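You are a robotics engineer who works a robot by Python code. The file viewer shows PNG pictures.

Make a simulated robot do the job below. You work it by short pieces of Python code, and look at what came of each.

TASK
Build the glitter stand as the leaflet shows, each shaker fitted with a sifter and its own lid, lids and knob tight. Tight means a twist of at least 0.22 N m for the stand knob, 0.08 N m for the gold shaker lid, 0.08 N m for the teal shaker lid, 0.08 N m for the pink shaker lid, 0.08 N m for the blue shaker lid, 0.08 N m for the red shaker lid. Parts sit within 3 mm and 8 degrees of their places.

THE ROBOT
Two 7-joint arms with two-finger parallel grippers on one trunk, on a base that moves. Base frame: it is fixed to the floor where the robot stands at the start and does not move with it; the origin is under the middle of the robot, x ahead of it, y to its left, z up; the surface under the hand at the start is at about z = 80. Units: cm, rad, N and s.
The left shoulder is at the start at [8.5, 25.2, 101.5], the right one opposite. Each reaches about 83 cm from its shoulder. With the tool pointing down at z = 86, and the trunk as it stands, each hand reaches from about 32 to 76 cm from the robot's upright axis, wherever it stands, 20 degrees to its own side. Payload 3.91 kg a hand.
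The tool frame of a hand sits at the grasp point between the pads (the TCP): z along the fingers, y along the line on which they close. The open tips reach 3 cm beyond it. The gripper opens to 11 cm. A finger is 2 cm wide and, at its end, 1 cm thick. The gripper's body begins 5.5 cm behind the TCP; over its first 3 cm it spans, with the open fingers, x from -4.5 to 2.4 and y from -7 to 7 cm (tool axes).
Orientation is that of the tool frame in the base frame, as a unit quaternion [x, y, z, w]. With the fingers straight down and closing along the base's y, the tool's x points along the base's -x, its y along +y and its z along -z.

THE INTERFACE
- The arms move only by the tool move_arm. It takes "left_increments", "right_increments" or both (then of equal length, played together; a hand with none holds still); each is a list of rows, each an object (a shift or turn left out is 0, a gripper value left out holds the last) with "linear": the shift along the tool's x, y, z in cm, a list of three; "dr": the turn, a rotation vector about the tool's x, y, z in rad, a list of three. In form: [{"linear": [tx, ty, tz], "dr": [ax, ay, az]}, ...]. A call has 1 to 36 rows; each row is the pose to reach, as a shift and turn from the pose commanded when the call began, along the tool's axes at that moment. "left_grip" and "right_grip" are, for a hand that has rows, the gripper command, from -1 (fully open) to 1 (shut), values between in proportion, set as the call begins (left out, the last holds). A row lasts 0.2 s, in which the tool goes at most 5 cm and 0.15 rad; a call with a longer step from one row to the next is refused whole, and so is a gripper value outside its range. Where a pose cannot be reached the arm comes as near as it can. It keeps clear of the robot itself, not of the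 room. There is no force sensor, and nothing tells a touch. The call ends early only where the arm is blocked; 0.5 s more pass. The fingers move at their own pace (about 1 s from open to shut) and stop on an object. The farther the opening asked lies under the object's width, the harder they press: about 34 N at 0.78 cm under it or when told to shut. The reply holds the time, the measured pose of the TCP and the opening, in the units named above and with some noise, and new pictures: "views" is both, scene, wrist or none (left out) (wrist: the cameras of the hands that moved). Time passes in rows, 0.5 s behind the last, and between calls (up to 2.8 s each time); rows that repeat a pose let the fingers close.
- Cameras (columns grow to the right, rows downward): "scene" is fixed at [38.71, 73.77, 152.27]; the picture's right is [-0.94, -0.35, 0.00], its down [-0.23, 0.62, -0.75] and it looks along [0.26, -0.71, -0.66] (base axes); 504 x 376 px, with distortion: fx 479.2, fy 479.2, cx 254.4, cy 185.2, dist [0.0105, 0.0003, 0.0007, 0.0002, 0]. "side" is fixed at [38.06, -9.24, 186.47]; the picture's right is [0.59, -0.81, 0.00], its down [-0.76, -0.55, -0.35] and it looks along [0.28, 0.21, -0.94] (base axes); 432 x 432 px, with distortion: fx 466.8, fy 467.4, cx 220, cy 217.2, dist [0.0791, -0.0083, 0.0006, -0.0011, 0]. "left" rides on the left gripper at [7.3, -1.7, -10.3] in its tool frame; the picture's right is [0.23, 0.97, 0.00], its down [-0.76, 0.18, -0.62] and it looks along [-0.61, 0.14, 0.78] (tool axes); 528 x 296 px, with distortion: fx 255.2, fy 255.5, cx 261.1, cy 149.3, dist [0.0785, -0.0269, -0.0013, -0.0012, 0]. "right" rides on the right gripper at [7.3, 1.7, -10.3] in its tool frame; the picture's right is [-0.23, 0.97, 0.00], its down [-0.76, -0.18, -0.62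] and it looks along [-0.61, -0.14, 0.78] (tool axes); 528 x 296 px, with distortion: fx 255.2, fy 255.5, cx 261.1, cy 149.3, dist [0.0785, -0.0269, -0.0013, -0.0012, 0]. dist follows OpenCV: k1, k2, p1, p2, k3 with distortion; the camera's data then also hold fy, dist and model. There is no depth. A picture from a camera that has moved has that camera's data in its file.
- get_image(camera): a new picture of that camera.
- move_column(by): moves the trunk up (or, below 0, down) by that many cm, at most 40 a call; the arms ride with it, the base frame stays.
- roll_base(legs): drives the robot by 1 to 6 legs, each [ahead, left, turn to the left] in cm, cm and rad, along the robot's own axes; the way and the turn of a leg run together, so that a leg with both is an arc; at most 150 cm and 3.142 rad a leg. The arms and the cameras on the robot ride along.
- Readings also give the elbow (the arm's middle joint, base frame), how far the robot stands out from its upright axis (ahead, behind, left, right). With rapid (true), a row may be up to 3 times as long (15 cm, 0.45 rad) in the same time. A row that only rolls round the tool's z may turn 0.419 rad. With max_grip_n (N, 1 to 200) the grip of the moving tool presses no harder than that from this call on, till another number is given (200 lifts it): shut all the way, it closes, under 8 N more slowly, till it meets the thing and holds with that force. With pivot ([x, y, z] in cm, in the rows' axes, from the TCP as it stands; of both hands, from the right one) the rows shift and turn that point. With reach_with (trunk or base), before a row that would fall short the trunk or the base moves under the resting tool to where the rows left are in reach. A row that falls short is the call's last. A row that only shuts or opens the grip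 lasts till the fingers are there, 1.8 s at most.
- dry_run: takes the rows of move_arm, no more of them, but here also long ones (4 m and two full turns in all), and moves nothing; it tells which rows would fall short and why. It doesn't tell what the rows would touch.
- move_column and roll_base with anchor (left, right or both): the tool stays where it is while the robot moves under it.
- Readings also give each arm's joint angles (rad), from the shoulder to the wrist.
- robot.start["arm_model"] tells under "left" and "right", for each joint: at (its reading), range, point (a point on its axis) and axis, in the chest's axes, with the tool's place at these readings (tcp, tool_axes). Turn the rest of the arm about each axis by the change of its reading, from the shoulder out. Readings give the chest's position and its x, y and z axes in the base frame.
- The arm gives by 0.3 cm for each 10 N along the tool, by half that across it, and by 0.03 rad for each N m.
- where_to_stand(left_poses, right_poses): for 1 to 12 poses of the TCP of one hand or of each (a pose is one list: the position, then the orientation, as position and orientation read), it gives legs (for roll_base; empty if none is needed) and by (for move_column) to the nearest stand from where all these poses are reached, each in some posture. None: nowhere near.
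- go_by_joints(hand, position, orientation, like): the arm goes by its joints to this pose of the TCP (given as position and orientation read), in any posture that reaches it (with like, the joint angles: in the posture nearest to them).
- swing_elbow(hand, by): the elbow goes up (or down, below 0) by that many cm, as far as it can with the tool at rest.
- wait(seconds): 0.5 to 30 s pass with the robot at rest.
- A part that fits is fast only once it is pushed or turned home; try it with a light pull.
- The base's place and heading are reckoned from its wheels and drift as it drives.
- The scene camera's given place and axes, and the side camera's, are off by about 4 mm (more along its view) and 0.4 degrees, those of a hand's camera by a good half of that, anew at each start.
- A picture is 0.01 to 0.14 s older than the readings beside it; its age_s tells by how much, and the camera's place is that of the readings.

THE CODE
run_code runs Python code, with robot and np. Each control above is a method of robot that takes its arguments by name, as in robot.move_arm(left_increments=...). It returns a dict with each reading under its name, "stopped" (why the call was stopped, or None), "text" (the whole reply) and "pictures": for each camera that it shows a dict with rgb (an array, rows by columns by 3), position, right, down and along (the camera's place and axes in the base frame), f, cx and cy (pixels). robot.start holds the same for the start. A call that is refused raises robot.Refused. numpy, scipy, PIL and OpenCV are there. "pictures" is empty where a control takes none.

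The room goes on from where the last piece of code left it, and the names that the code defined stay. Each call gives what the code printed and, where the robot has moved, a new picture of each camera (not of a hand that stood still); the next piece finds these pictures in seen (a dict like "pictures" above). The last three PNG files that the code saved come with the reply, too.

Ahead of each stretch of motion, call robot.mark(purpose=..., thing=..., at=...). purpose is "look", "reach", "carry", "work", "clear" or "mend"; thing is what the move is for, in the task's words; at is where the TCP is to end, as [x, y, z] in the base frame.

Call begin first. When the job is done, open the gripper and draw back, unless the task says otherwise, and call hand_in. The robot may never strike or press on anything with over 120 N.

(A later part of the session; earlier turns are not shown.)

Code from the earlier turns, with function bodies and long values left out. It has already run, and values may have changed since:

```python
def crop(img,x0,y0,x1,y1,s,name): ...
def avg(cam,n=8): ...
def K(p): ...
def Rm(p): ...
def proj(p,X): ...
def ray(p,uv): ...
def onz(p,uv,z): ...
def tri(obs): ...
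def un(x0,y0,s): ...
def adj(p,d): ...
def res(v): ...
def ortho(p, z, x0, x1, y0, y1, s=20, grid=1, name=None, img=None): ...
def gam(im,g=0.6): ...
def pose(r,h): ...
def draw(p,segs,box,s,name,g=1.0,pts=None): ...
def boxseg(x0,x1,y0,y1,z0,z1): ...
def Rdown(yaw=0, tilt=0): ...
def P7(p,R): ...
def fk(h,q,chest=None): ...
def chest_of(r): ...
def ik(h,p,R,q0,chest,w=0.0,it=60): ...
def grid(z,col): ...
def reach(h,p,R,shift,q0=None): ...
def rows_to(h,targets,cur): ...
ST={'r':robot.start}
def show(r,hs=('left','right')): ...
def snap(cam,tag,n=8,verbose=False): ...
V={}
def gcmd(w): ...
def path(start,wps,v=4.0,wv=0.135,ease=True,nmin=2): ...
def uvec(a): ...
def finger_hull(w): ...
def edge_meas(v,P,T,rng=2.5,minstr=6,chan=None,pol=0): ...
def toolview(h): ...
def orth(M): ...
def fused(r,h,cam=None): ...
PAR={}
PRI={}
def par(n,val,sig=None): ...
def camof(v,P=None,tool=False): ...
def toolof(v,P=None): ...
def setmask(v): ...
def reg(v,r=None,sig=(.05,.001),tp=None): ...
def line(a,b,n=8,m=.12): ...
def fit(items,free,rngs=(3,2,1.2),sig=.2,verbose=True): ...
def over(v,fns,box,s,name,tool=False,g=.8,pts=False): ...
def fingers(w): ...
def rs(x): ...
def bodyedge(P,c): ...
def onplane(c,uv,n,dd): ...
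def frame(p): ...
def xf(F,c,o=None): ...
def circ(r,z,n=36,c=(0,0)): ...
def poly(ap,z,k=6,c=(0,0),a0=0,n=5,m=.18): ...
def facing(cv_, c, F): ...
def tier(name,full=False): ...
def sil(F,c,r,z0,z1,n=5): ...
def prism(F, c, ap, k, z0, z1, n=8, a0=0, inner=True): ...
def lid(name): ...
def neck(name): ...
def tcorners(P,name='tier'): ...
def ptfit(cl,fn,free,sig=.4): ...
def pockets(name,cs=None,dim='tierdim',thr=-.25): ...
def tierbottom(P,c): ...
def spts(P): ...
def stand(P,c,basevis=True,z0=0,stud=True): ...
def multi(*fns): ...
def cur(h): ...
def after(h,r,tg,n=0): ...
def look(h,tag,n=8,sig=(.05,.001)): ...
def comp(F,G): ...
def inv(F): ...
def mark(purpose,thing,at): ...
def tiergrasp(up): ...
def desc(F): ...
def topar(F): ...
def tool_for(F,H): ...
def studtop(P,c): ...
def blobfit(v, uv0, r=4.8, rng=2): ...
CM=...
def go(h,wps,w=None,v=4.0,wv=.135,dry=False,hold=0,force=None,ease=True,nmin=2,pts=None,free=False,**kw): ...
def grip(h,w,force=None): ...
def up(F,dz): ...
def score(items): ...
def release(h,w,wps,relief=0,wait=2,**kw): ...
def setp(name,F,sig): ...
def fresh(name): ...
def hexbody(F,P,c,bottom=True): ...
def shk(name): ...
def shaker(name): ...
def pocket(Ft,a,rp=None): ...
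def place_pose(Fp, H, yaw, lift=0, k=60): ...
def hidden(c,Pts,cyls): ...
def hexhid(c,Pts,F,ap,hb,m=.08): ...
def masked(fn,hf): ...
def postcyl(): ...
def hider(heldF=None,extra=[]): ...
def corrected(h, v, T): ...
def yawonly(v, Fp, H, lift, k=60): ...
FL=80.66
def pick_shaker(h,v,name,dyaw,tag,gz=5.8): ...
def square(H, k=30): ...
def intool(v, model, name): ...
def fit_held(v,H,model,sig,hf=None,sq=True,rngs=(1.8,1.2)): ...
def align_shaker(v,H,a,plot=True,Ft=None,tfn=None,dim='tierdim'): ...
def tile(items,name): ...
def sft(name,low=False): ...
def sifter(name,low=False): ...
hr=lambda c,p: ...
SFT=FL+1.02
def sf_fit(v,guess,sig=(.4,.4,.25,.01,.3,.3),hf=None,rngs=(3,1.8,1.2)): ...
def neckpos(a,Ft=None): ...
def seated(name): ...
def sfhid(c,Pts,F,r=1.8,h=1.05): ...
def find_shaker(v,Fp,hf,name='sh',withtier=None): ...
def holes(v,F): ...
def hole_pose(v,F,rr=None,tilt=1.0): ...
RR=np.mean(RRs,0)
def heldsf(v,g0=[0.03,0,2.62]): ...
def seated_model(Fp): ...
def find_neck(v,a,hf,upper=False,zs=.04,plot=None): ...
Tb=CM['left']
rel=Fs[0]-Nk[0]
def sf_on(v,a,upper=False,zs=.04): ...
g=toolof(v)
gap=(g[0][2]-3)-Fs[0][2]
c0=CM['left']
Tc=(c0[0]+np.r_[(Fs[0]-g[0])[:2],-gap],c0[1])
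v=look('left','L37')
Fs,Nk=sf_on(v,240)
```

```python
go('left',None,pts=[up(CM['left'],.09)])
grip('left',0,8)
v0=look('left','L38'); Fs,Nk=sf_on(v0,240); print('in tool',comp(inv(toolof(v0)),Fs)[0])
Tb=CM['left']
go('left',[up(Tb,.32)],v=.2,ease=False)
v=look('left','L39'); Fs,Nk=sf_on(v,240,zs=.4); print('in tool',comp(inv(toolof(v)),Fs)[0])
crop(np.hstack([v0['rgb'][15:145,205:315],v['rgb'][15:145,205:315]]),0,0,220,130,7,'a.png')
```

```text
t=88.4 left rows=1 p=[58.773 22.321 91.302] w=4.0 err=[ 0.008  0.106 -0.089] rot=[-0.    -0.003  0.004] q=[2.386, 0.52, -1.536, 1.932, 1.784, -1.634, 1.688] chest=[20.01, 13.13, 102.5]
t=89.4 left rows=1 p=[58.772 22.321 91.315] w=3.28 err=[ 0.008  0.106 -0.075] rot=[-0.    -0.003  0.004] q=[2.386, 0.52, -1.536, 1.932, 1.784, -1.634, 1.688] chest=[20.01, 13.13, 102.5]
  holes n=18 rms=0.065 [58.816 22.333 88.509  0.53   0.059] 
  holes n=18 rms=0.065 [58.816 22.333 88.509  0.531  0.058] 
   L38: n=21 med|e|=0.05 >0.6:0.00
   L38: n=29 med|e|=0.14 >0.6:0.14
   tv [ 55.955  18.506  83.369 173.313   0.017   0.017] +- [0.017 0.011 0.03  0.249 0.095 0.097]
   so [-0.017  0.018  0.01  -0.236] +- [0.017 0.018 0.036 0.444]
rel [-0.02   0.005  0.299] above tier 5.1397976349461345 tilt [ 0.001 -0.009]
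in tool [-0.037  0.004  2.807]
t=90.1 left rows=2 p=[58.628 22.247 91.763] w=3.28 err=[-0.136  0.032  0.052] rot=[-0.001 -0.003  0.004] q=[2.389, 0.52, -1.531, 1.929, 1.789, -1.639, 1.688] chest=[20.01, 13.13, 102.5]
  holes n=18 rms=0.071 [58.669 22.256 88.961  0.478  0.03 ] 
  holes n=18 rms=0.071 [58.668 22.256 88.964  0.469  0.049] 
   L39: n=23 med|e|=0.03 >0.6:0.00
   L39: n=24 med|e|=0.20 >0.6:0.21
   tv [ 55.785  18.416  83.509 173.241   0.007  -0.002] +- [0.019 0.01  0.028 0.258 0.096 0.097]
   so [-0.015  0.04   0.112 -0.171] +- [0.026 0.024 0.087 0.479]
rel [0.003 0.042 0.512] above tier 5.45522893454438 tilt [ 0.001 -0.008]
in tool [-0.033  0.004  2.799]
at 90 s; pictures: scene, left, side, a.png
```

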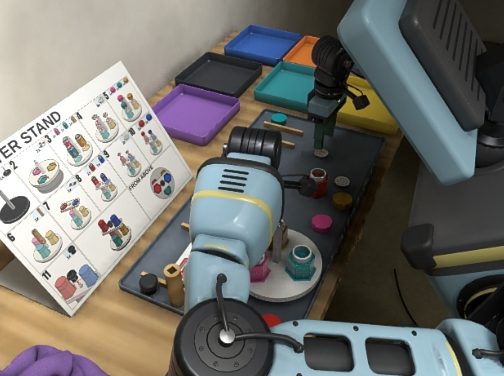

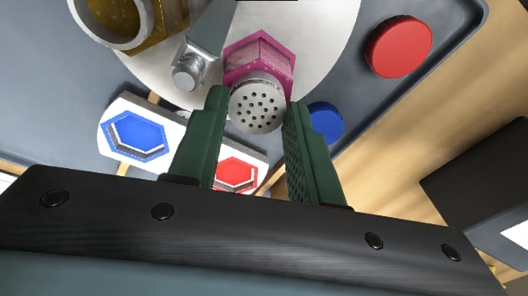

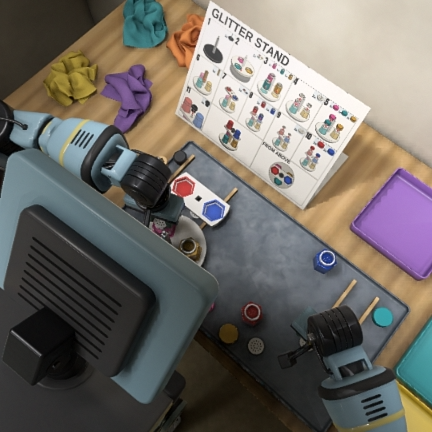

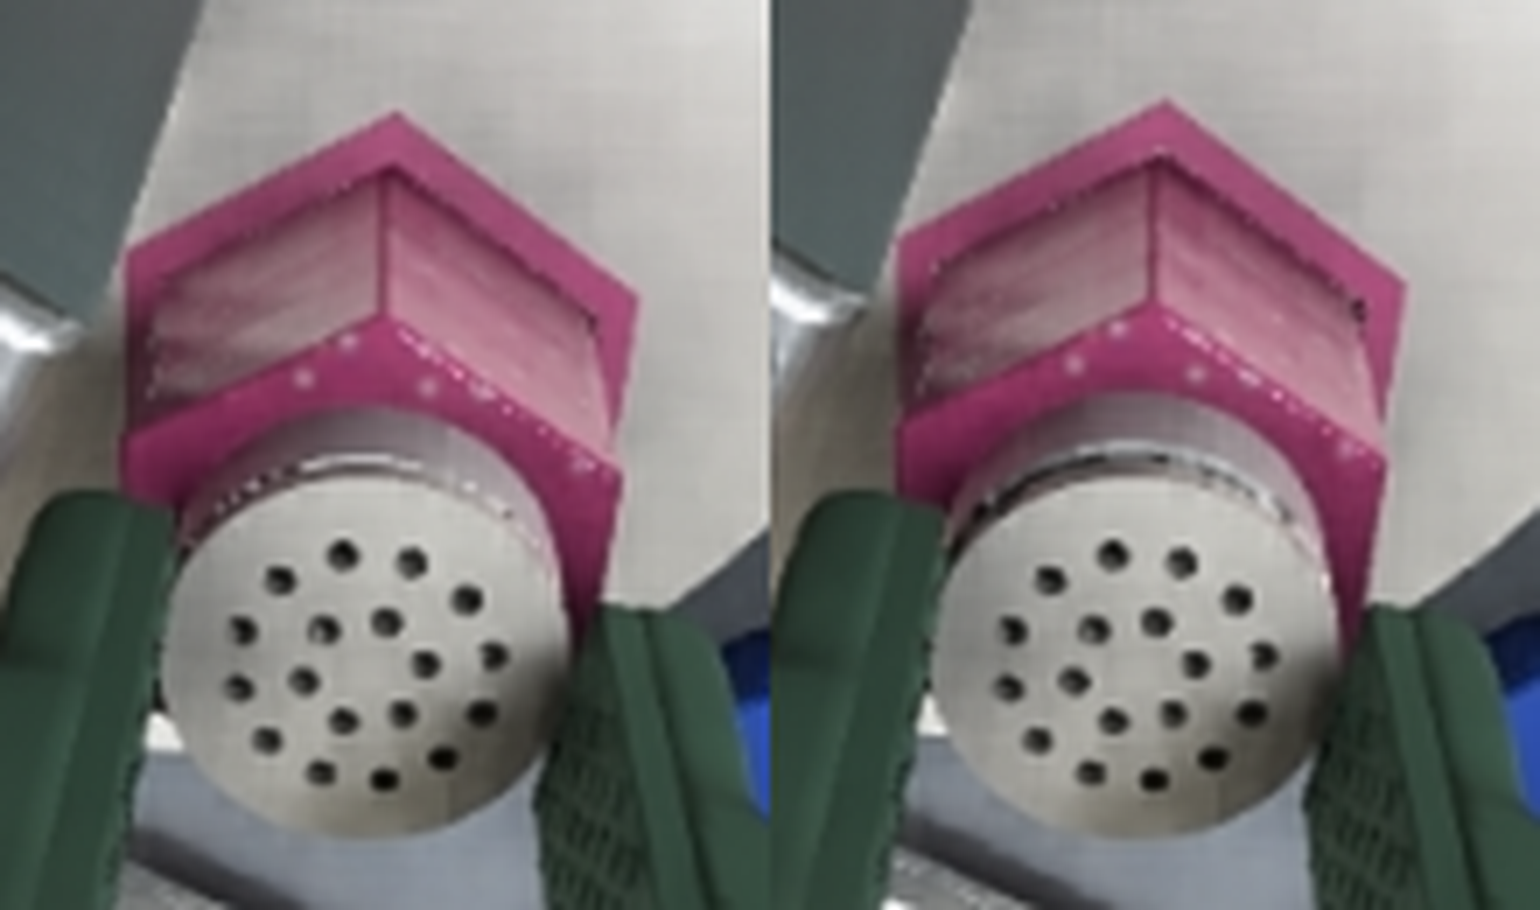

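```python
go('left',[up(Tb,-.03)],v=.3,ease=False)
mark('clear','sifter in the pink shaker',[67,41,99])
release('left',4.2,[up(Tb,3)+(1.5,),(np.array([63,30,98.]),Rdown(5),3.5),(np.array([67,41,99.]),Rdown(-10),3.5)],wait=2)
# right hand: down to the sifter it has been waiting over
v=look('right','R40'); F3,_=hole_pose(v,(np.array([*PAR['s3'],SFT]),np.eye(3)),RR,.1)
def down_to_sifter(h,v,Fs,R,w,tag,ov=.33):
    T=Fs[0]+[0,0,3-ov]; G=(CM[h][0]+T-toolof(v)[0],R)
    mark('reach','sifter',G[0]); go(h,[G],v=1.1,w=w)
    v=look(h,tag); F,_=hole_pose(v,Fs,RR,.1); F,_=hole_pose(v,F,RR,.1); H=comp(inv(toolof(v)),F); print(' in tool',H[0]); return H
H=down_to_sifter('right',v,F3,CM['right'][1],4.4,'R41')
sc=snap('scene','scene41',4); crop(gam(sc['rgb'],.7),215,195,335,315,9,'a.png')
```

```text
t=90.9 left rows=2 p=[58.681 22.274 91.363] w=3.28 err=[-0.083  0.059  0.002] rot=[-0.001 -0.003  0.003] q=[2.384, 0.52, -1.534, 1.93, 1.782, -1.635, 1.686] chest=[20.0, 13.13, 102.51]
t=94.0 left rows=12 p=[67.086 41.072 98.945] w=4.17 err=[ 0.086  0.072 -0.055] rot=[ 0.001  0.    -0.002] q=[2.505, 0.829, -1.532, 1.62, 1.808, -1.834, 0.651] chest=[19.89, 13.03, 102.58]
  holes n=18 rms=0.065 [ 57.142 -18.54   81.516  -0.01    0.009] 
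t=95.3 right rows=5 p=[ 57.102 -18.559  84.291] w=4.41 err=[-0.127 -0.026 -0.125] rot=[-0.004 -0.002 -0.002] q=[2.22, 1.182, -1.557, 2.138, -1.534, 1.607, -2.009] chest=[19.88, 13.05, 102.64]
  holes n=18 rms=0.064 [ 57.13  -18.588  81.572  -0.023  -0.007] 
  holes n=18 rms=0.064 [ 57.13  -18.588  81.572  -0.023  -0.007] 
 in tool [-0.025 -0.014  2.719]
at 95 s; pictures: scene, right, left, side, a.png
```

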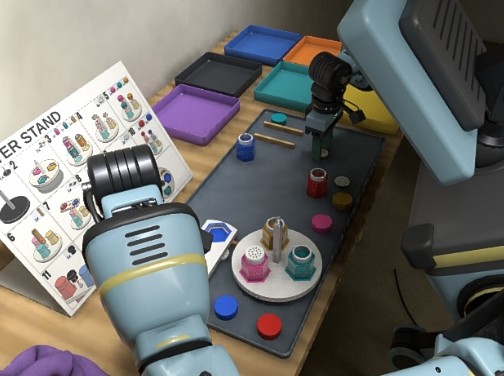

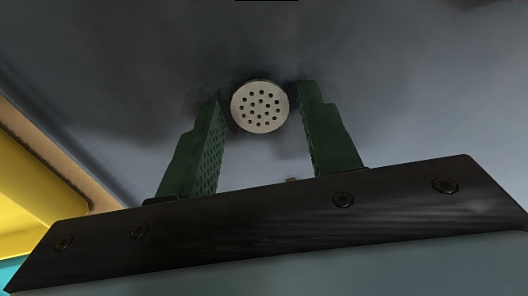

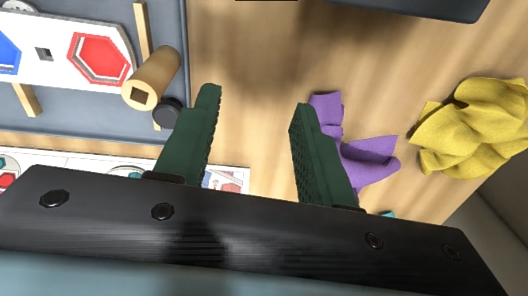

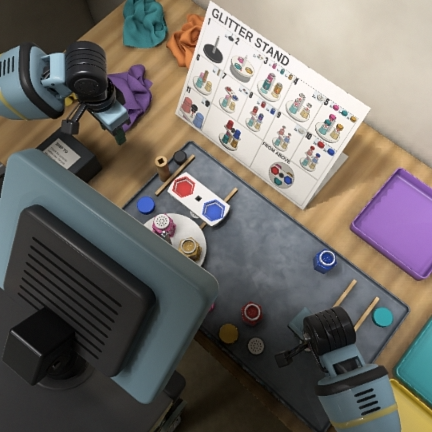

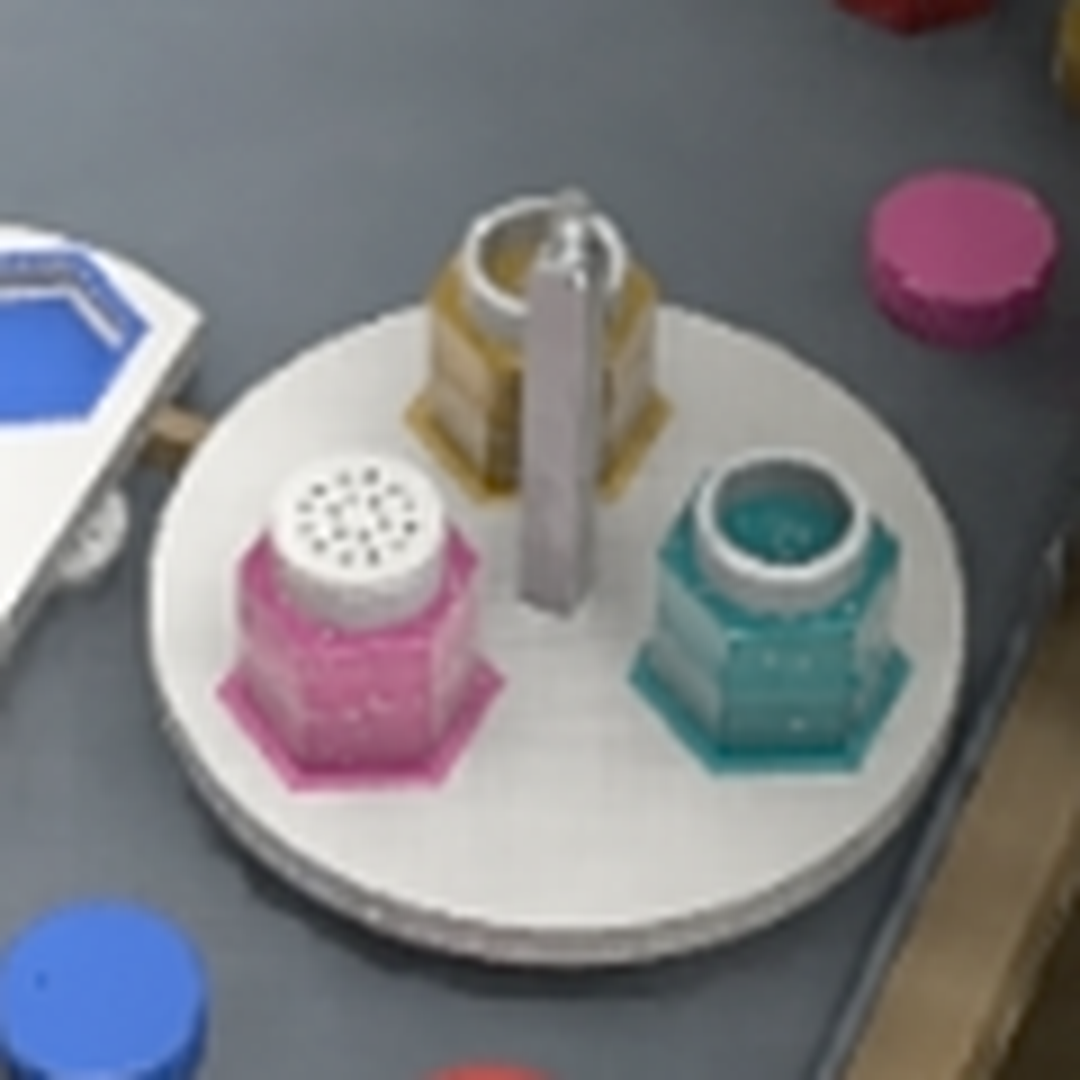

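```python
def carry_sifter(h,a,yaw,vias,tag,name,upper=False):
    grip(h,0,12); w=ST['r'][h+'_grip_width']; assert 3.1<w<3.5
    v=look(h,tag+'a'); HF,_=heldsf(v,[0,0,2.7])
    N=neckpos(a,frame(PAR['utier' if upper else 'tier'])); Ry=Rdown(yaw); T=(N+[0,0,1.45]-Ry@HF[0],Ry)
    mark('carry','sifter for the '+name+' shaker',T[0]-[0,0,1.15])
    go(h,[up(CM[h],3)+(1.5,)]+vias(T)+[T+(1.2,)])
    v=look(h,tag+'b'); HF,Fs=heldsf(v,HF[0])
    Nk=find_neck(v,a,lambda c,p:sfhid(c,p,Fs),upper,plot='a.png'); rel=Fs[0]-Nk[0]; print('rel',rel); return rel,HF
def seat_sifter(h,a,rel,HF,tag,upper=False):
    assert np.abs(rel[:2]).max()<.3 and 1.05<rel[2]<1.9
    T1=(CM[h][0]-[rel[0],rel[1],max(0,rel[2]-1.2)],CM[h][1]); T2=(T1[0]*[1,1,0]+[0,0,CM[h][0][2]-rel[2]+.28],T1[1])
    go(h,[T1+(.15,),T2+(.25,)],ease=False)
    v=look(h,tag); HF,Fs=heldsf(v,HF[0])
    Nk=find_neck(v,a,lambda c,p:sfhid(c,p,Fs),upper); rel=Fs[0]-Nk[0]; print('rel',rel)
    crop(v['rgb'],200,15,320,145,8,'b.png'); return rel
rel,HF=carry_sifter('right',120,-30,lambda T:[(np.array([59,-9,93.]),Rdown(-15),4),(np.array([59.5,6,94.5]),Rdown(-26),4),(T[0]+[.4,-1.2,1.2],T[1],2.5)],'R42','gold')
rel=seat_sifter('right',120,rel,HF,'R43')
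```

```text
t=96.7 right rows=1 p=[ 57.112 -18.564  84.299] w=3.27 err=[-0.116 -0.031 -0.117] rot=[-0.003 -0.003 -0.003] q=[2.22, 1.183, -1.557, 2.138, -1.534, 1.607, -2.009] chest=[19.88, 13.06, 102.64]
  holes n=18 rms=0.074 [ 57.139 -18.589  81.581  -0.409   0.089] 
 sifter in tool [-0.021 -0.012  2.718] [-0.004  0.005 -1.   ]
t=100.0 right rows=15 p=[57.879 14.088 92.241] w=3.27 err=[ 0.091 -0.002 -0.107] rot=[-0.     0.006 -0.002] q=[2.389, 0.218, -1.524, 1.74, -1.347, 1.627, -1.084] chest=[19.85, 13.04, 102.9]
  holes n=18 rms=0.069 [57.875 14.065 89.529 -0.157  0.456] 
 sifter in tool [-0.021 -0.012  2.712] [-0.001  0.003 -1.   ]
   R42b: n=24 med|e|=0.04 >0.6:0.00
   R42b: n=29 med|e|=0.20 >0.6:0.07
   tv [ 55.935  18.453  83.367 173.412   0.001  -0.022] +- [0.014 0.011 0.028 0.195 0.096 0.094]
   so [ 0.005  0.004 -0.008  0.697] +- [0.016 0.017 0.037 0.44 ]
rel [0.043 0.014 1.338]
t=101.2 right rows=5 p=[57.78  13.89  91.215] w=3.27 err=[ 0.034 -0.186 -0.075] rot=[ 0.001  0.005 -0.002] q=[2.374, 0.22, -1.534, 1.752, -1.363, 1.613, -1.077] chest=[19.86, 13.03, 102.9]
  holes n=18 rms=0.067 [57.778 13.874 88.505 -0.139  0.529] 
 sifter in tool [-0.02  -0.011  2.71 ] [-0.002  0.005 -1.   ]
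   R43: n=24 med|e|=0.10 >0.6:0.00
   R43: n=31 med|e|=0.23 >0.6:0.16
   tv [ 55.952  18.296  83.304 173.059  -0.009   0.021] +- [0.015 0.013 0.027 0.201 0.096 0.095]
   so [ 0.024  0.001  0.008 -1.097] +- [0.017 0.017 0.036 0.47 ]
rel [-0.03  -0.015  0.362]
at 101 s; pictures: scene, right, side, a.png, b.png
```

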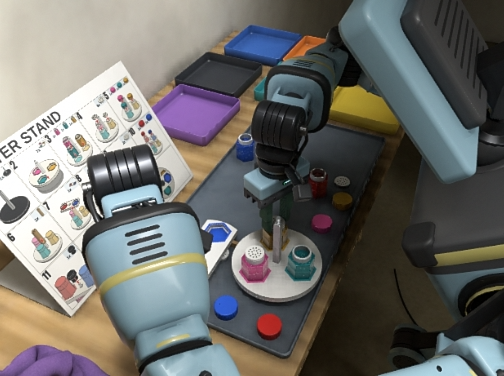

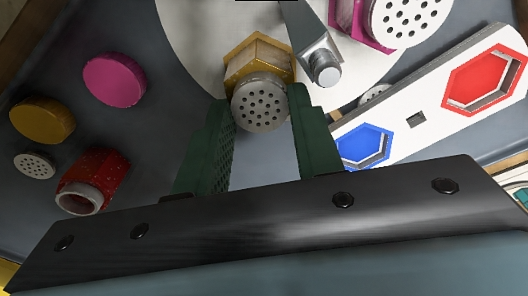

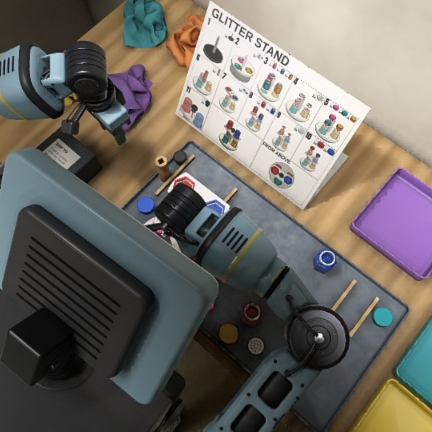

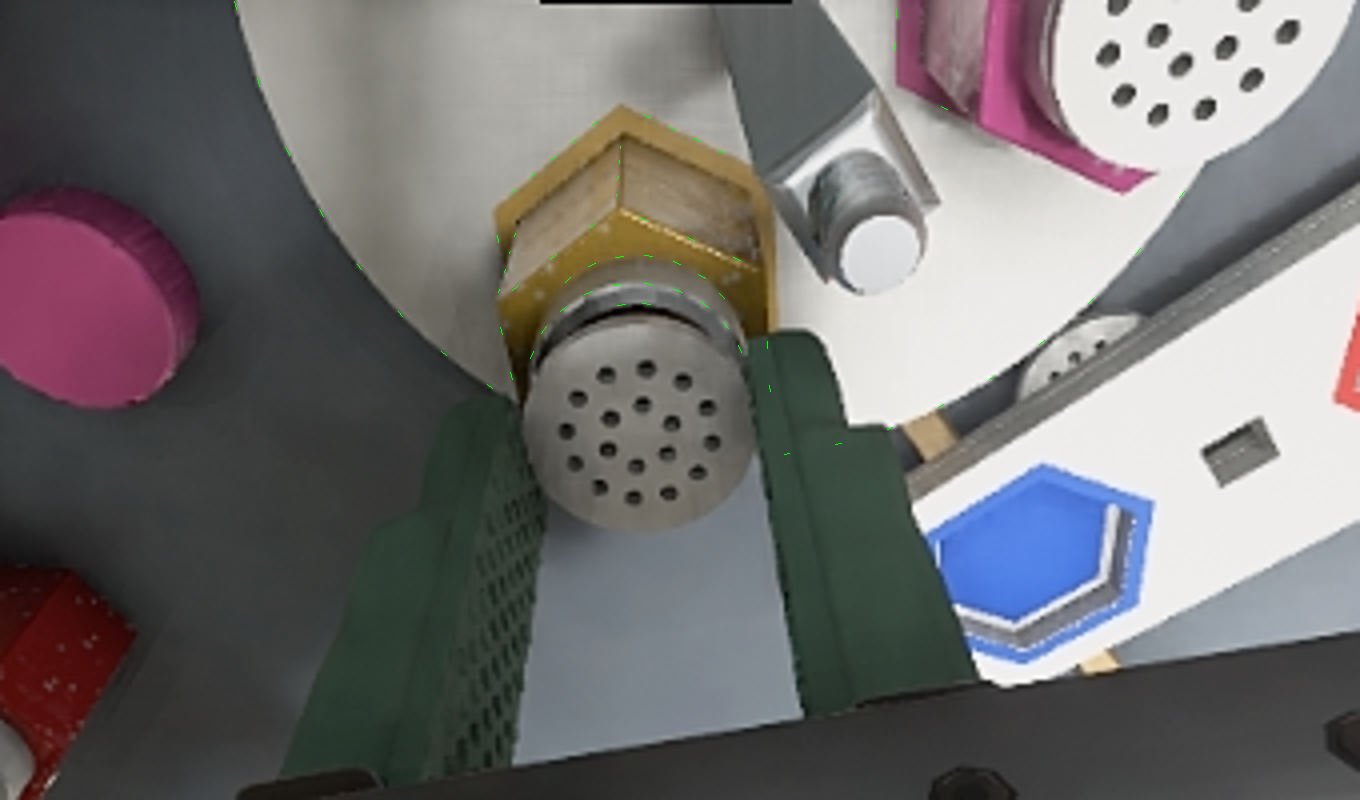

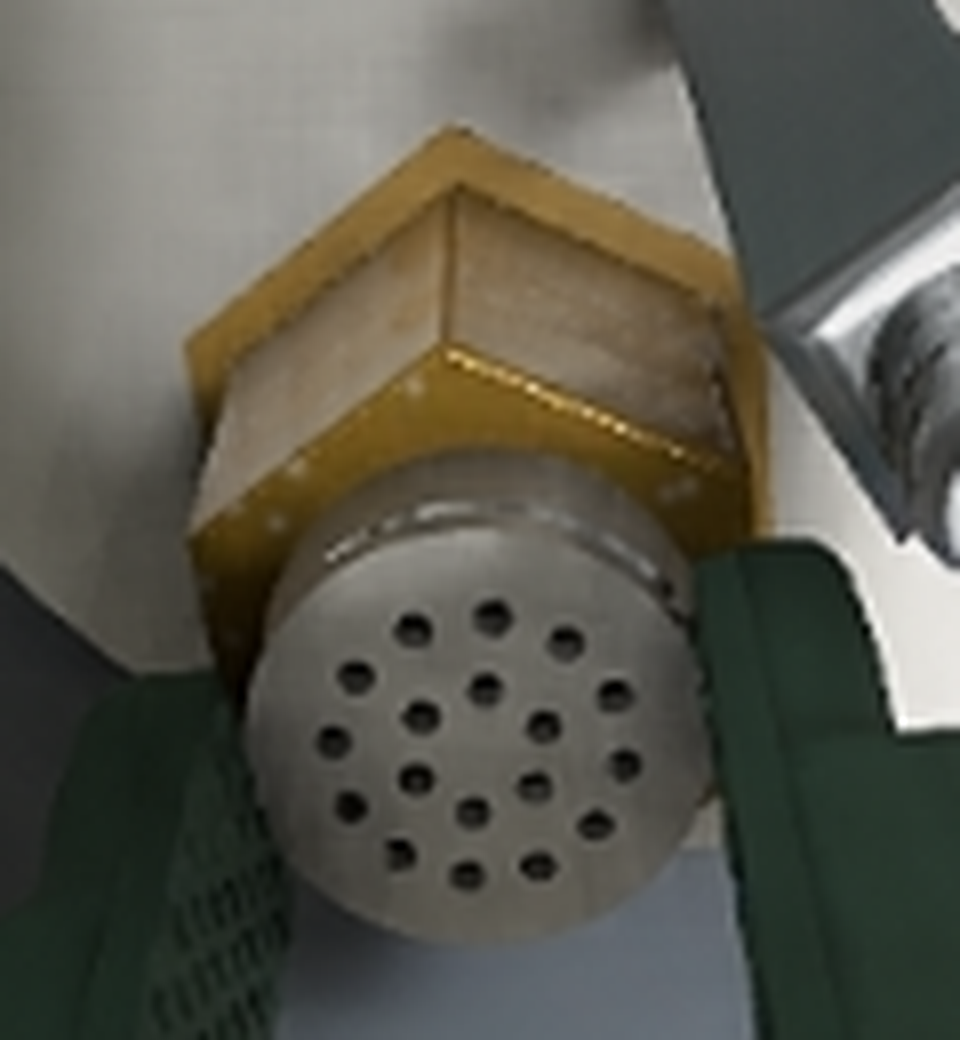

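```python
c0=CM['right']
mark('clear','sifter in the gold shaker',c0[0]+[0,0,2.5])
release('right',4.4,[up(c0,2.5)],relief=-.05,v=1.5)
v=look('right','R44'); sf_on(v,120)
s2=np.array([*PAR['s2'],SFT+2.67])
mark('reach','sifter',s2)
go('right',[(np.array([56,5,94.]),Rdown(-15)),(s2+[0,-.5,7],Rdown(15)),(s2+[0,0,3],Rdown(20),1.5)],v=4)
v=look('right','R45'); F2,_=hole_pose(v,(np.array([*PAR['s2'],SFT]),np.eye(3)),RR,.1)
assert np.linalg.norm(F2[0][:2]-PAR['s2'])<.4
H=down_to_sifter('right',v,F2,CM['right'][1],4.4,'R46',.36)
```

```text
t=103.0 right rows=6 p=[57.731 14.07  93.696] w=4.35 err=[-0.015 -0.006 -0.094] rot=[ 0.001  0.005 -0.001] q=[2.407, 0.216, -1.499, 1.73, -1.326, 1.651, -1.086] chest=[19.85, 13.04, 102.9]
  holes n=18 rms=0.056 [57.85  14.088 88.544  0.217  0.473] 
  holes n=18 rms=0.056 [57.849 14.088 88.545  0.219  0.474] 
   R44: n=24 med|e|=0.05 >0.6:0.00
   R44: n=31 med|e|=0.18 >0.6:0.00
   tv [ 55.889  18.462  83.375 173.422   0.001  -0.015] +- [0.015 0.012 0.031 0.204 0.097 0.095]
   so [-0.016  0.012  0.002  0.308] +- [0.017 0.017 0.037 0.45 ]
rel [0.041 0.038 0.337] above tier 5.169611516611766 tilt [ 0.008 -0.004]
t=105.8 right rows=12 p=[ 49.716 -10.003  87.293] w=4.35 err=[-0.147  0.006 -0.057] rot=[0.001 0.004 0.   ] q=[2.218, 1.04, -1.431, 2.403, -1.426, 1.672, -2.119] chest=[19.98, 12.98, 102.55]
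  holes n=18 rms=0.068 [49.874 -9.9   81.683 -0.005  0.013] 
t=107.1 right rows=5 p=[50.016 -9.962 84.279] w=4.35 err=[-0.006 -0.056 -0.101] rot=[ 0.003  0.005 -0.001] q=[2.15, 1.04, -1.468, 2.409, -1.52, 1.632, -2.122] chest=[19.98, 12.98, 102.55]
  holes n=18 rms=0.064 [49.983 -9.957 81.604 -0.023  0.003] 
  holes n=18 rms=0.064 [49.983 -9.957 81.604 -0.023  0.002] 
 in tool [0.019 0.004 2.675]
at 107 s; pictures: scene, right, side
```

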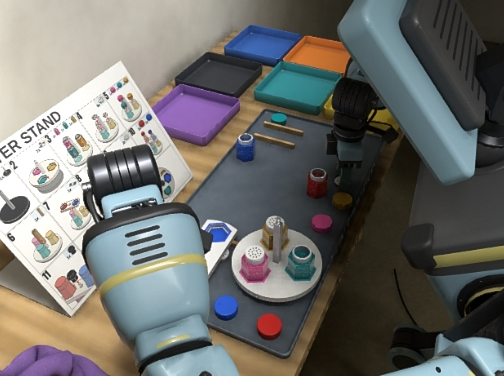

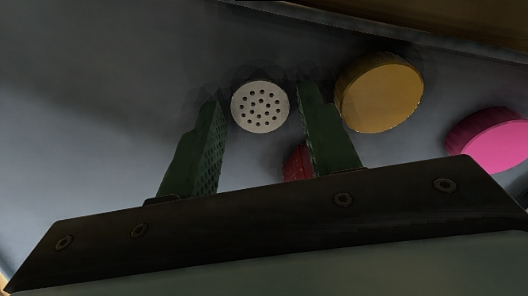

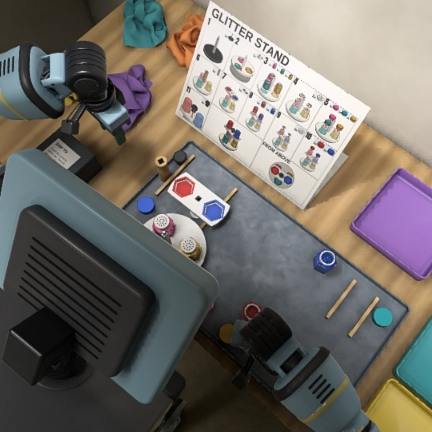

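```python
rel,HF=carry_sifter('right',0,15,lambda T:[(np.array([49.3,-5,92.5]),Rdown(19),3.5),(np.array([49.3,11,94.5]),Rdown(16),4),(T[0]+[-.7,-1.0,1.2],T[1],2.5)],'R47','teal')
rel=seat_sifter('right',0,rel,HF,'R48')
```

```text
t=108.5 right rows=1 p=[49.941 -9.888 84.319] w=3.24 err=[-0.08   0.018 -0.061] rot=[ 0.002  0.003 -0.001] q=[2.182, 1.042, -1.497, 2.409, -1.513, 1.618, -2.122] chest=[19.81, 12.99, 102.47]
  holes n=18 rms=0.053 [49.921 -9.897 81.65  -0.046 -0.12 ] 
 sifter in tool [ 0.017 -0.01   2.67 ] [ 0.004  0.005 -1.   ]
t=111.8 right rows=14 p=[51.19  19.027 92.23 ] w=3.24 err=[ 0.038 -0.012 -0.07 ] rot=[-0.004  0.004 -0.004] q=[2.396, 0.07, -1.477, 1.815, -1.33, 1.625, -1.639] chest=[19.91, 13.07, 102.66]
  holes n=18 rms=0.066 [51.16  19.004 89.581 -0.619  0.166] 
 sifter in tool [ 0.023 -0.007  2.648] [-0.001  0.007 -1.   ]
   R47b: n=40 med|e|=0.06 >0.6:0.00
   R47b: n=31 med|e|=0.21 >0.6:0.13
   tv [ 56.038  18.41   83.386 173.282   0.005   0.016] +- [0.01  0.008 0.025 0.109 0.091 0.094]
   so [-0.031  0.004  0.004  0.223] +- [0.019 0.014 0.036 0.435]
rel [-0.149  0.042  1.359]
t=113.2 right rows=6 p=[51.372 18.928 91.127] w=3.24 err=[ 0.071 -0.068 -0.093] rot=[-0.002  0.003 -0.004] q=[2.379, 0.073, -1.491, 1.819, -1.351, 1.613, -1.642] chest=[19.9, 13.06, 102.67]
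  holes n=18 rms=0.063 [51.348 18.91  88.473 -0.477  0.057] 
 sifter in tool [ 0.019 -0.008  2.654] [ 0.001  0.006 -1.   ]
   R48: n=41 med|e|=0.06 >0.6:0.00
   R48: n=33 med|e|=0.18 >0.6:0.09
   tv [ 55.988  18.373  83.232 173.297   0.004   0.019] +- [0.01  0.007 0.023 0.103 0.089 0.093]
   so [-0.044 -0.005  0.007 -0.189] +- [0.018 0.013 0.035 0.397]
rel [ 0.074 -0.022  0.402]
at 113 s; pictures: scene, right, side, a.png, b.png
```

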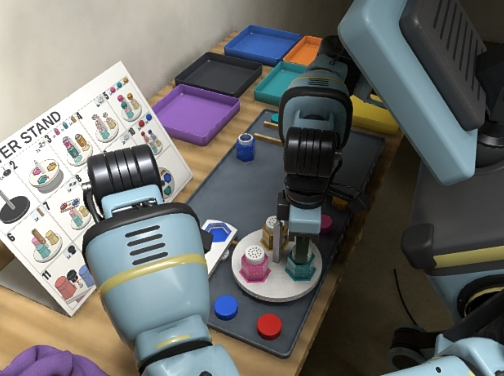

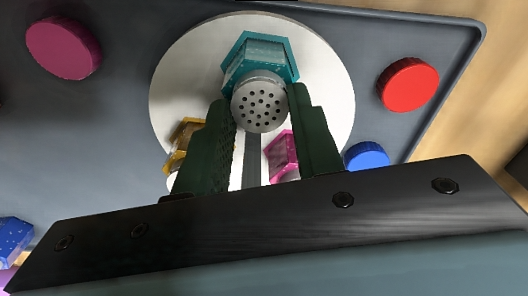

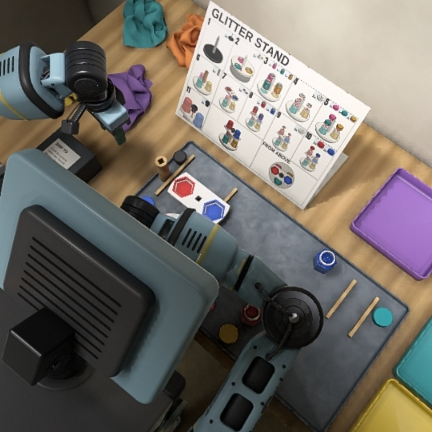

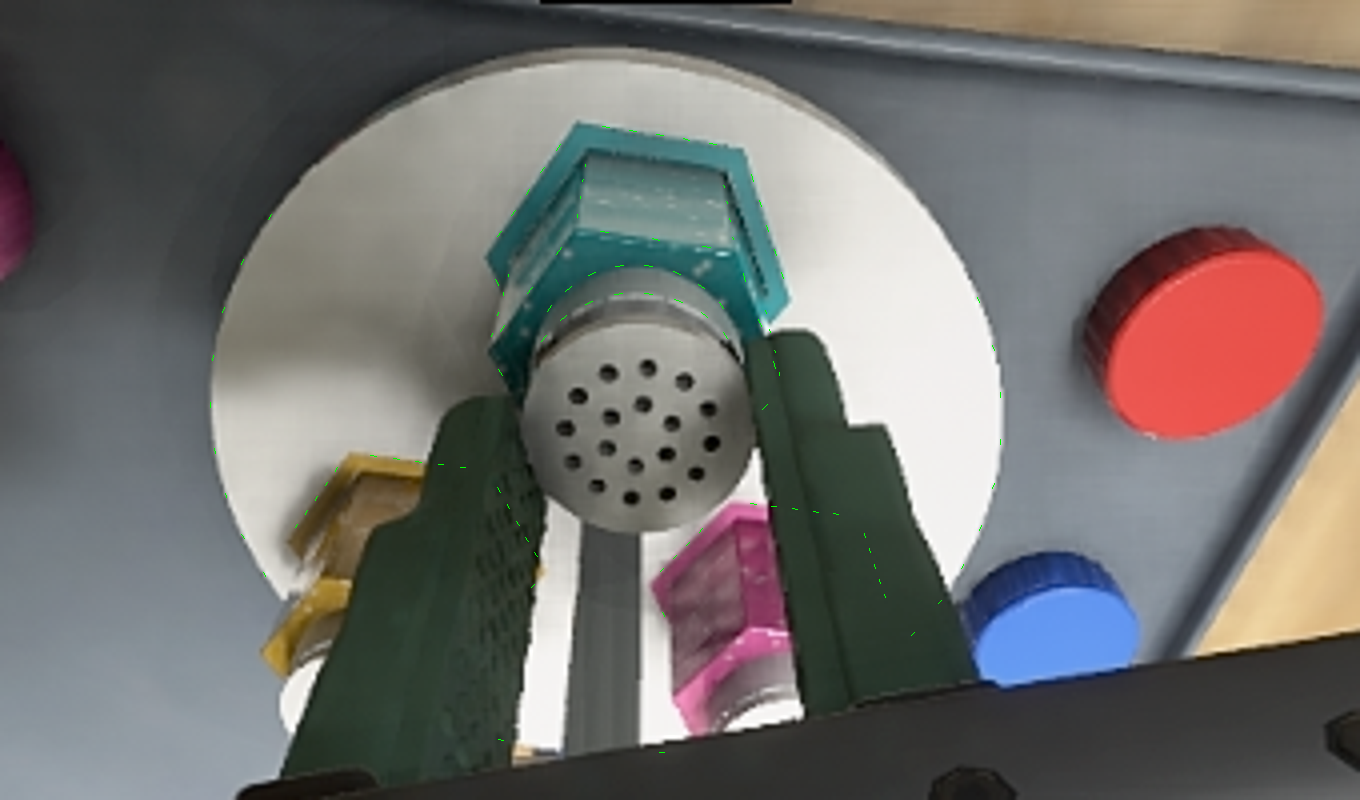

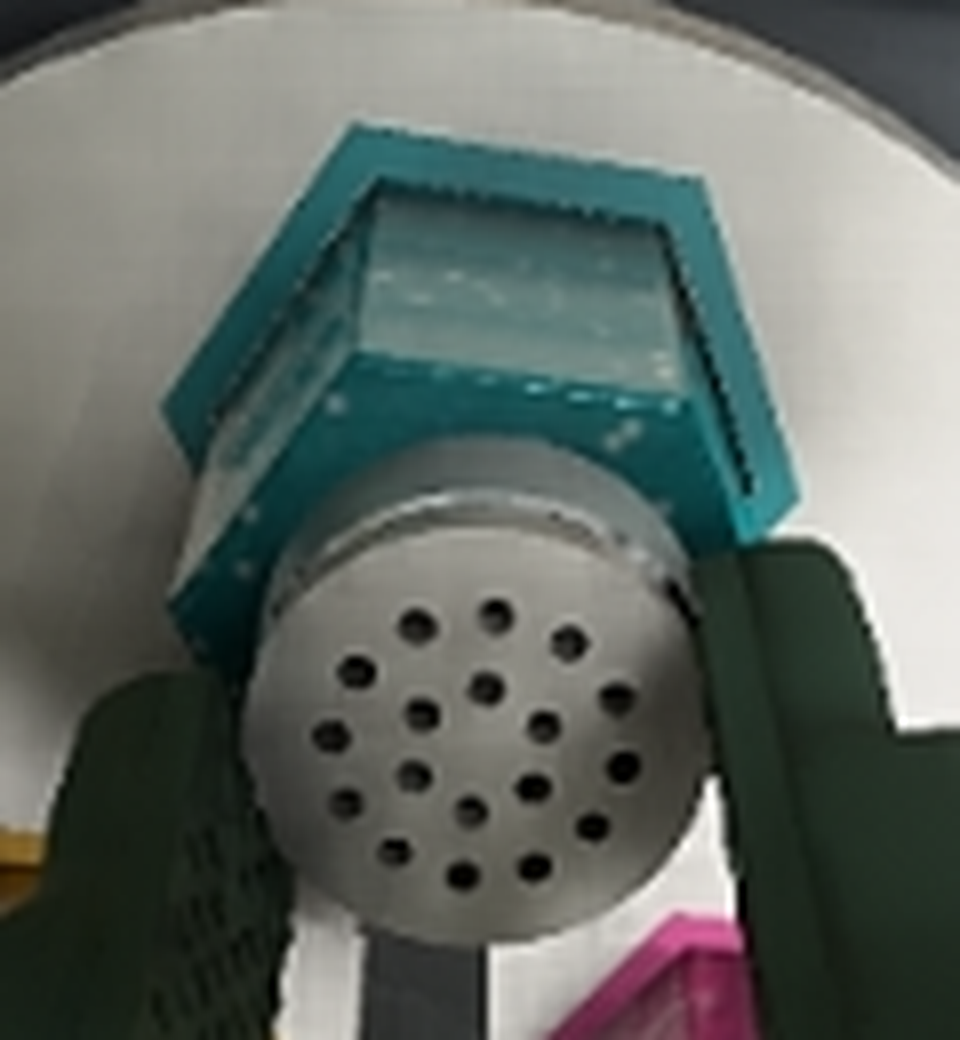

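```python
c0=CM['right']
mark('clear','sifter in the teal shaker',c0[0]+[0,0,2.5])
release('right',4.4,[up(c0,2.5)],relief=-.07,v=1.5)
v=look('right','R49'); sf_on(v,0)
LH=1.58; LG=2.0  # lid height; tool z of the lid's top when gripped
pl_=np.array([*PAR['pinklid'],FL+LH+LG])
mark('reach','pink shaker lid',pl_)
go('right',[(np.array([49.8,10,93.]),Rdown(28),3),(pl_+[0,0,3.3],Rdown(42),2)],w=5.4,v=3)
v=look('right','R50')
def lidm(name):
    def fn(P,c):
        F=frame(P[name]); r_,h_=P['liddim']     # origin at the centre of the top
        k=xf(F,circ(r_,-.05,48),{'rng':3}); k[2]['vis']=facing(k,c,F)<-.03
        k2=xf(F,circ(r_,-h_,48),{'rng':3}); k2[2]['vis']=facing(k2,c,F)>.08
        return [k,k2]
    return fn
par('lv',[*PAR['pinklid'],FL+LH,0,0,0],[.4,.4,.1,.01,.05,.05])
fit([(v,lidm('lv'))],['lv'],(3,1.8,1.2))
over(v,[lidm('lv')],(200,20,330,140),10,'a.png')
```

```text
t=114.9 right rows=6 p=[51.365 18.97  93.601] w=4.34 err=[ 0.064 -0.027 -0.12 ] rot=[-0.001  0.003 -0.004] q=[2.412, 0.072, -1.45, 1.798, -1.311, 1.649, -1.649] chest=[19.91, 13.06, 102.66]
  holes n=18 rms=0.069 [51.32  19.032 88.513 -0.531  0.663] 
  holes n=18 rms=0.069 [51.32  19.032 88.513 -0.53   0.661] 
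   R49: n=44 med|e|=0.07 >0.6:0.00
   R49: n=37 med|e|=0.20 >0.6:0.19
   tv [ 56.032  18.441  83.316 173.254  -0.013   0.005] +- [0.011 0.008 0.027 0.111 0.091 0.092]
   so [-0.015  0.003 -0.001  0.021] +- [0.018 0.014 0.036 0.392]
rel [0.033 0.031 0.367] above tier 5.196556736971274 tilt [0.012 0.009]
t=117.2 right rows=9 p=[50.935  4.541 87.39 ] w=5.33 err=[ 0.123  0.04  -0.15 ] rot=[-0.002 -0.001  0.003] q=[2.236, 0.524, -1.477, 2.217, -1.456, 1.641, -2.178] chest=[19.74, 13.02, 103.08]
   R50: n=37 med|e|=0.22 >0.6:0.14
   lv [51.087  4.547 82.154  0.    -0.     0.001] +- [0.022 0.012 0.044 0.01  0.05  0.05 ]
at 117 s; pictures: scene, right, side, a.png
```

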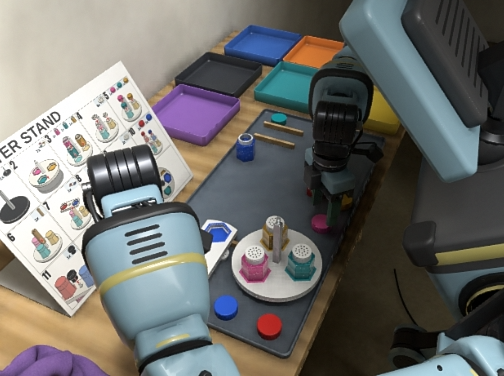

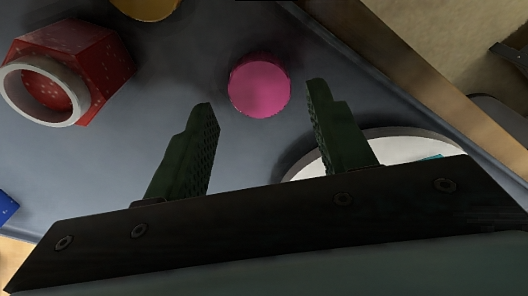

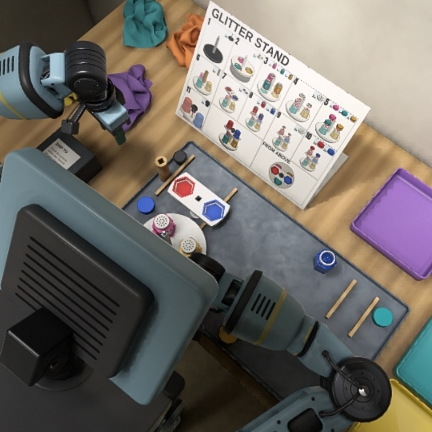

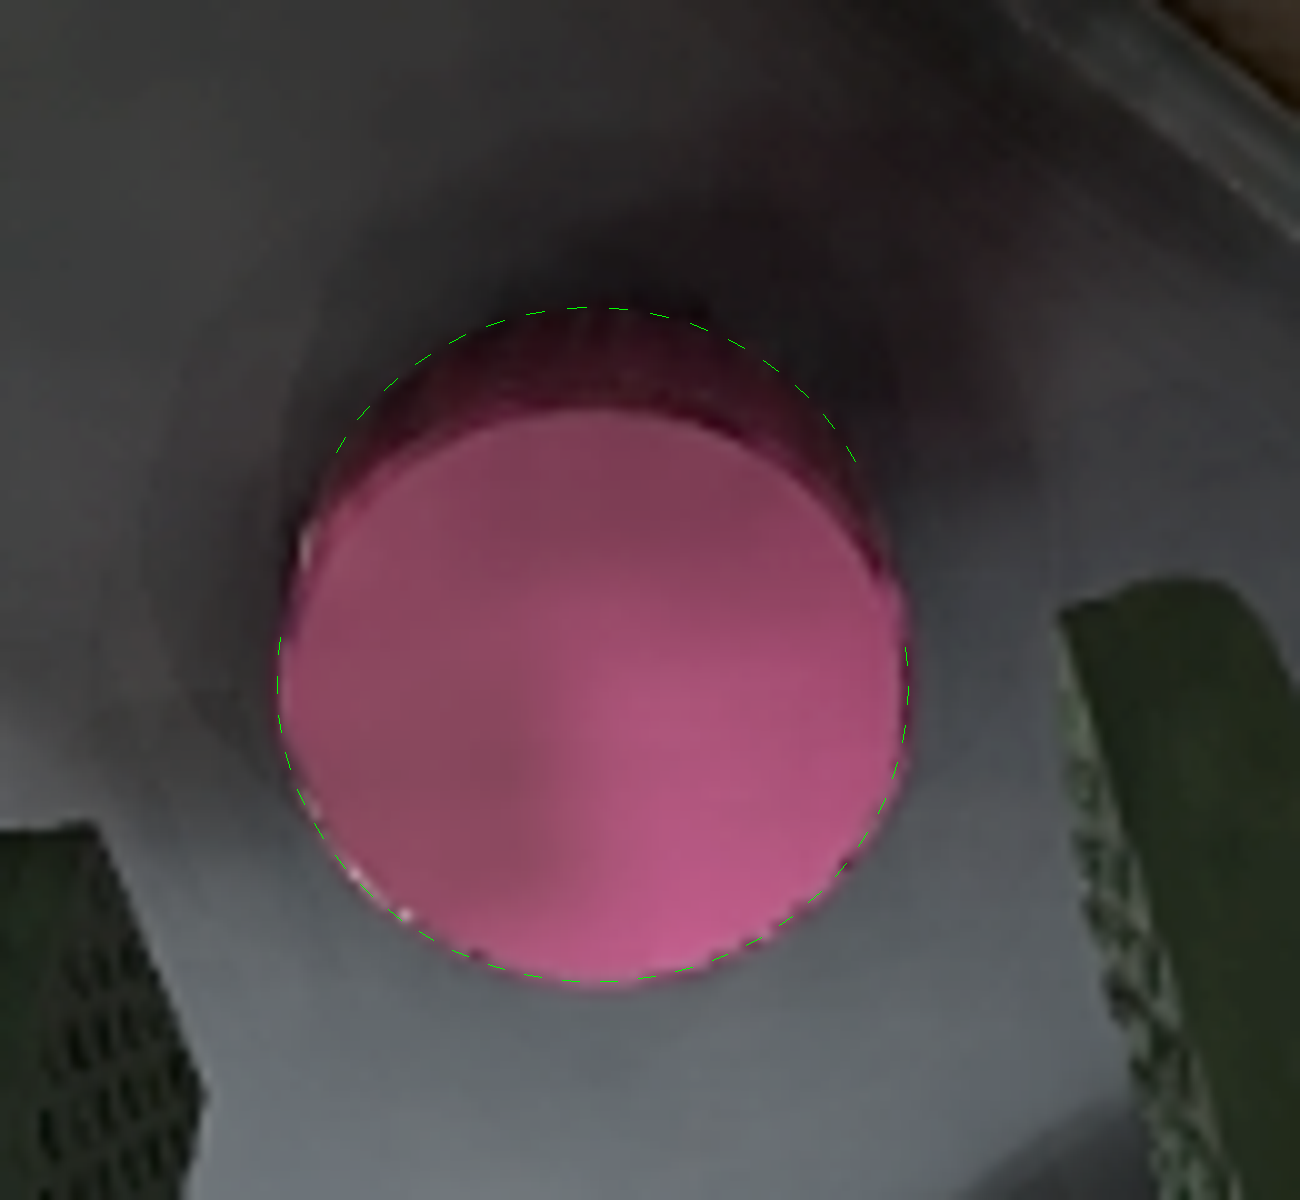

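```python
def down_to_lid(h,v,tag,w=None):
    T=PAR['lv'][:3]+[0,0,LG]; G=(CM[h][0]+T-toolof(v)[0],CM[h][1])
    go(h,[G],v=1.1,w=w); v=look(h,tag); fresh('lv'); PRI['lv'][1][:3]=[.3,.3,.12]
    fit([(v,lidm('lv'))],['lv'],(3,1.8,1.2)); H=comp(inv(toolof(v)),frame(PAR['lv'])); print(' in tool',H[0]); return v,H
v,HL=down_to_lid('right',v,'R51')
over(v,[lidm('lv')],(200,40,330,160),10,'a.png',g=.6)
# lid size from the oblique views
par('lr',[2.06,1.58],[.1,.2])
its=[]
for t,k in(('R47b','redlid'),('R48','redlid'),('L32','redlid'),('L36','redlid'),('R46','goldlid'),('R42b','pinklid'),('R11','bluelid'),('R18','teallid')):
    nm='l_'+t; par(nm,[*PAR[k],FL+LH,0,0,0],[.3,.3,.07,.01,.05,.05]); fit([(V[t],lidm(nm))],[nm],(3,1.8),verbose=False); its.append((V[t],lidm(nm)))
fit(its,['liddim']+['l_'+i[0]['tag'] for i in its],(1.5,1.2))
```

```text
t=118.6 right rows=5 p=[51.082  4.572 84.146] w=5.33 err=[ 0.118  0.066 -0.159] rot=[-0.002  0.     0.002] q=[2.173, 0.525, -1.525, 2.22, -1.546, 1.609, -2.183] chest=[19.74, 13.01, 103.07]
   R51: n=34 med|e|=0.24 >0.6:0.15
   lv [50.936  4.604 82.174 -0.     0.001  0.002] +- [0.019 0.014 0.034 0.01  0.05  0.05 ]
 in tool [0.084 0.124 1.972]
   R47b: n=45 med|e|=0.11 >0.6:0.04
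   R48: n=44 med|e|=0.14 >0.6:0.05
   L32: n=43 med|e|=0.21 >0.6:0.05
   L36: n=44 med|e|=0.15 >0.6:0.05
   R46: n=27 med|e|=0.12 >0.6:0.07
   R42b: n=41 med|e|=0.11 >0.6:0.05
   R11: n=36 med|e|=0.09 >0.6:0.06
   R18: n=43 med|e|=0.13 >0.6:0.05
   liddim [2.067 1.593] +- [0.005 0.025]
   l_R47b [53.056 30.962 82.213 -0.    -0.     0.001] +- [0.022 0.031 0.048 0.01  0.05  0.05 ]
   l_R48 [52.98  30.901 82.124  0.    -0.001  0.002] +- [0.023 0.031 0.046 0.01  0.05  0.05 ]
   l_L32 [52.782 31.101 82.29  -0.     0.001 -0.001] +- [0.007 0.03  0.047 0.01  0.05  0.05 ]
   l_L36 [52.912 30.989 82.271 -0.     0.    -0.001] +- [0.007 0.029 0.046 0.01  0.05  0.05 ]
   l_R46 [48.491 -3.702 82.273 -0.     0.001 -0.   ] +- [0.016 0.026 0.036 0.01  0.05  0.05 ]
   l_R42b [50.86   4.536 82.23  -0.    -0.002  0.001] +- [0.011 0.037 0.048 0.01  0.05  0.05 ]
   l_R11 [61.335 30.1   82.296 -0.     0.     0.   ] +- [0.022 0.029 0.046 0.01  0.05  0.05 ]
   l_R18 [ 71.429 -28.777  82.255  -0.      0.001  -0.   ] +- [0.015 0.019 0.045 0.01  0.05  0.05 ]
at 119 s; pictures: scene, right, side, a.png
```

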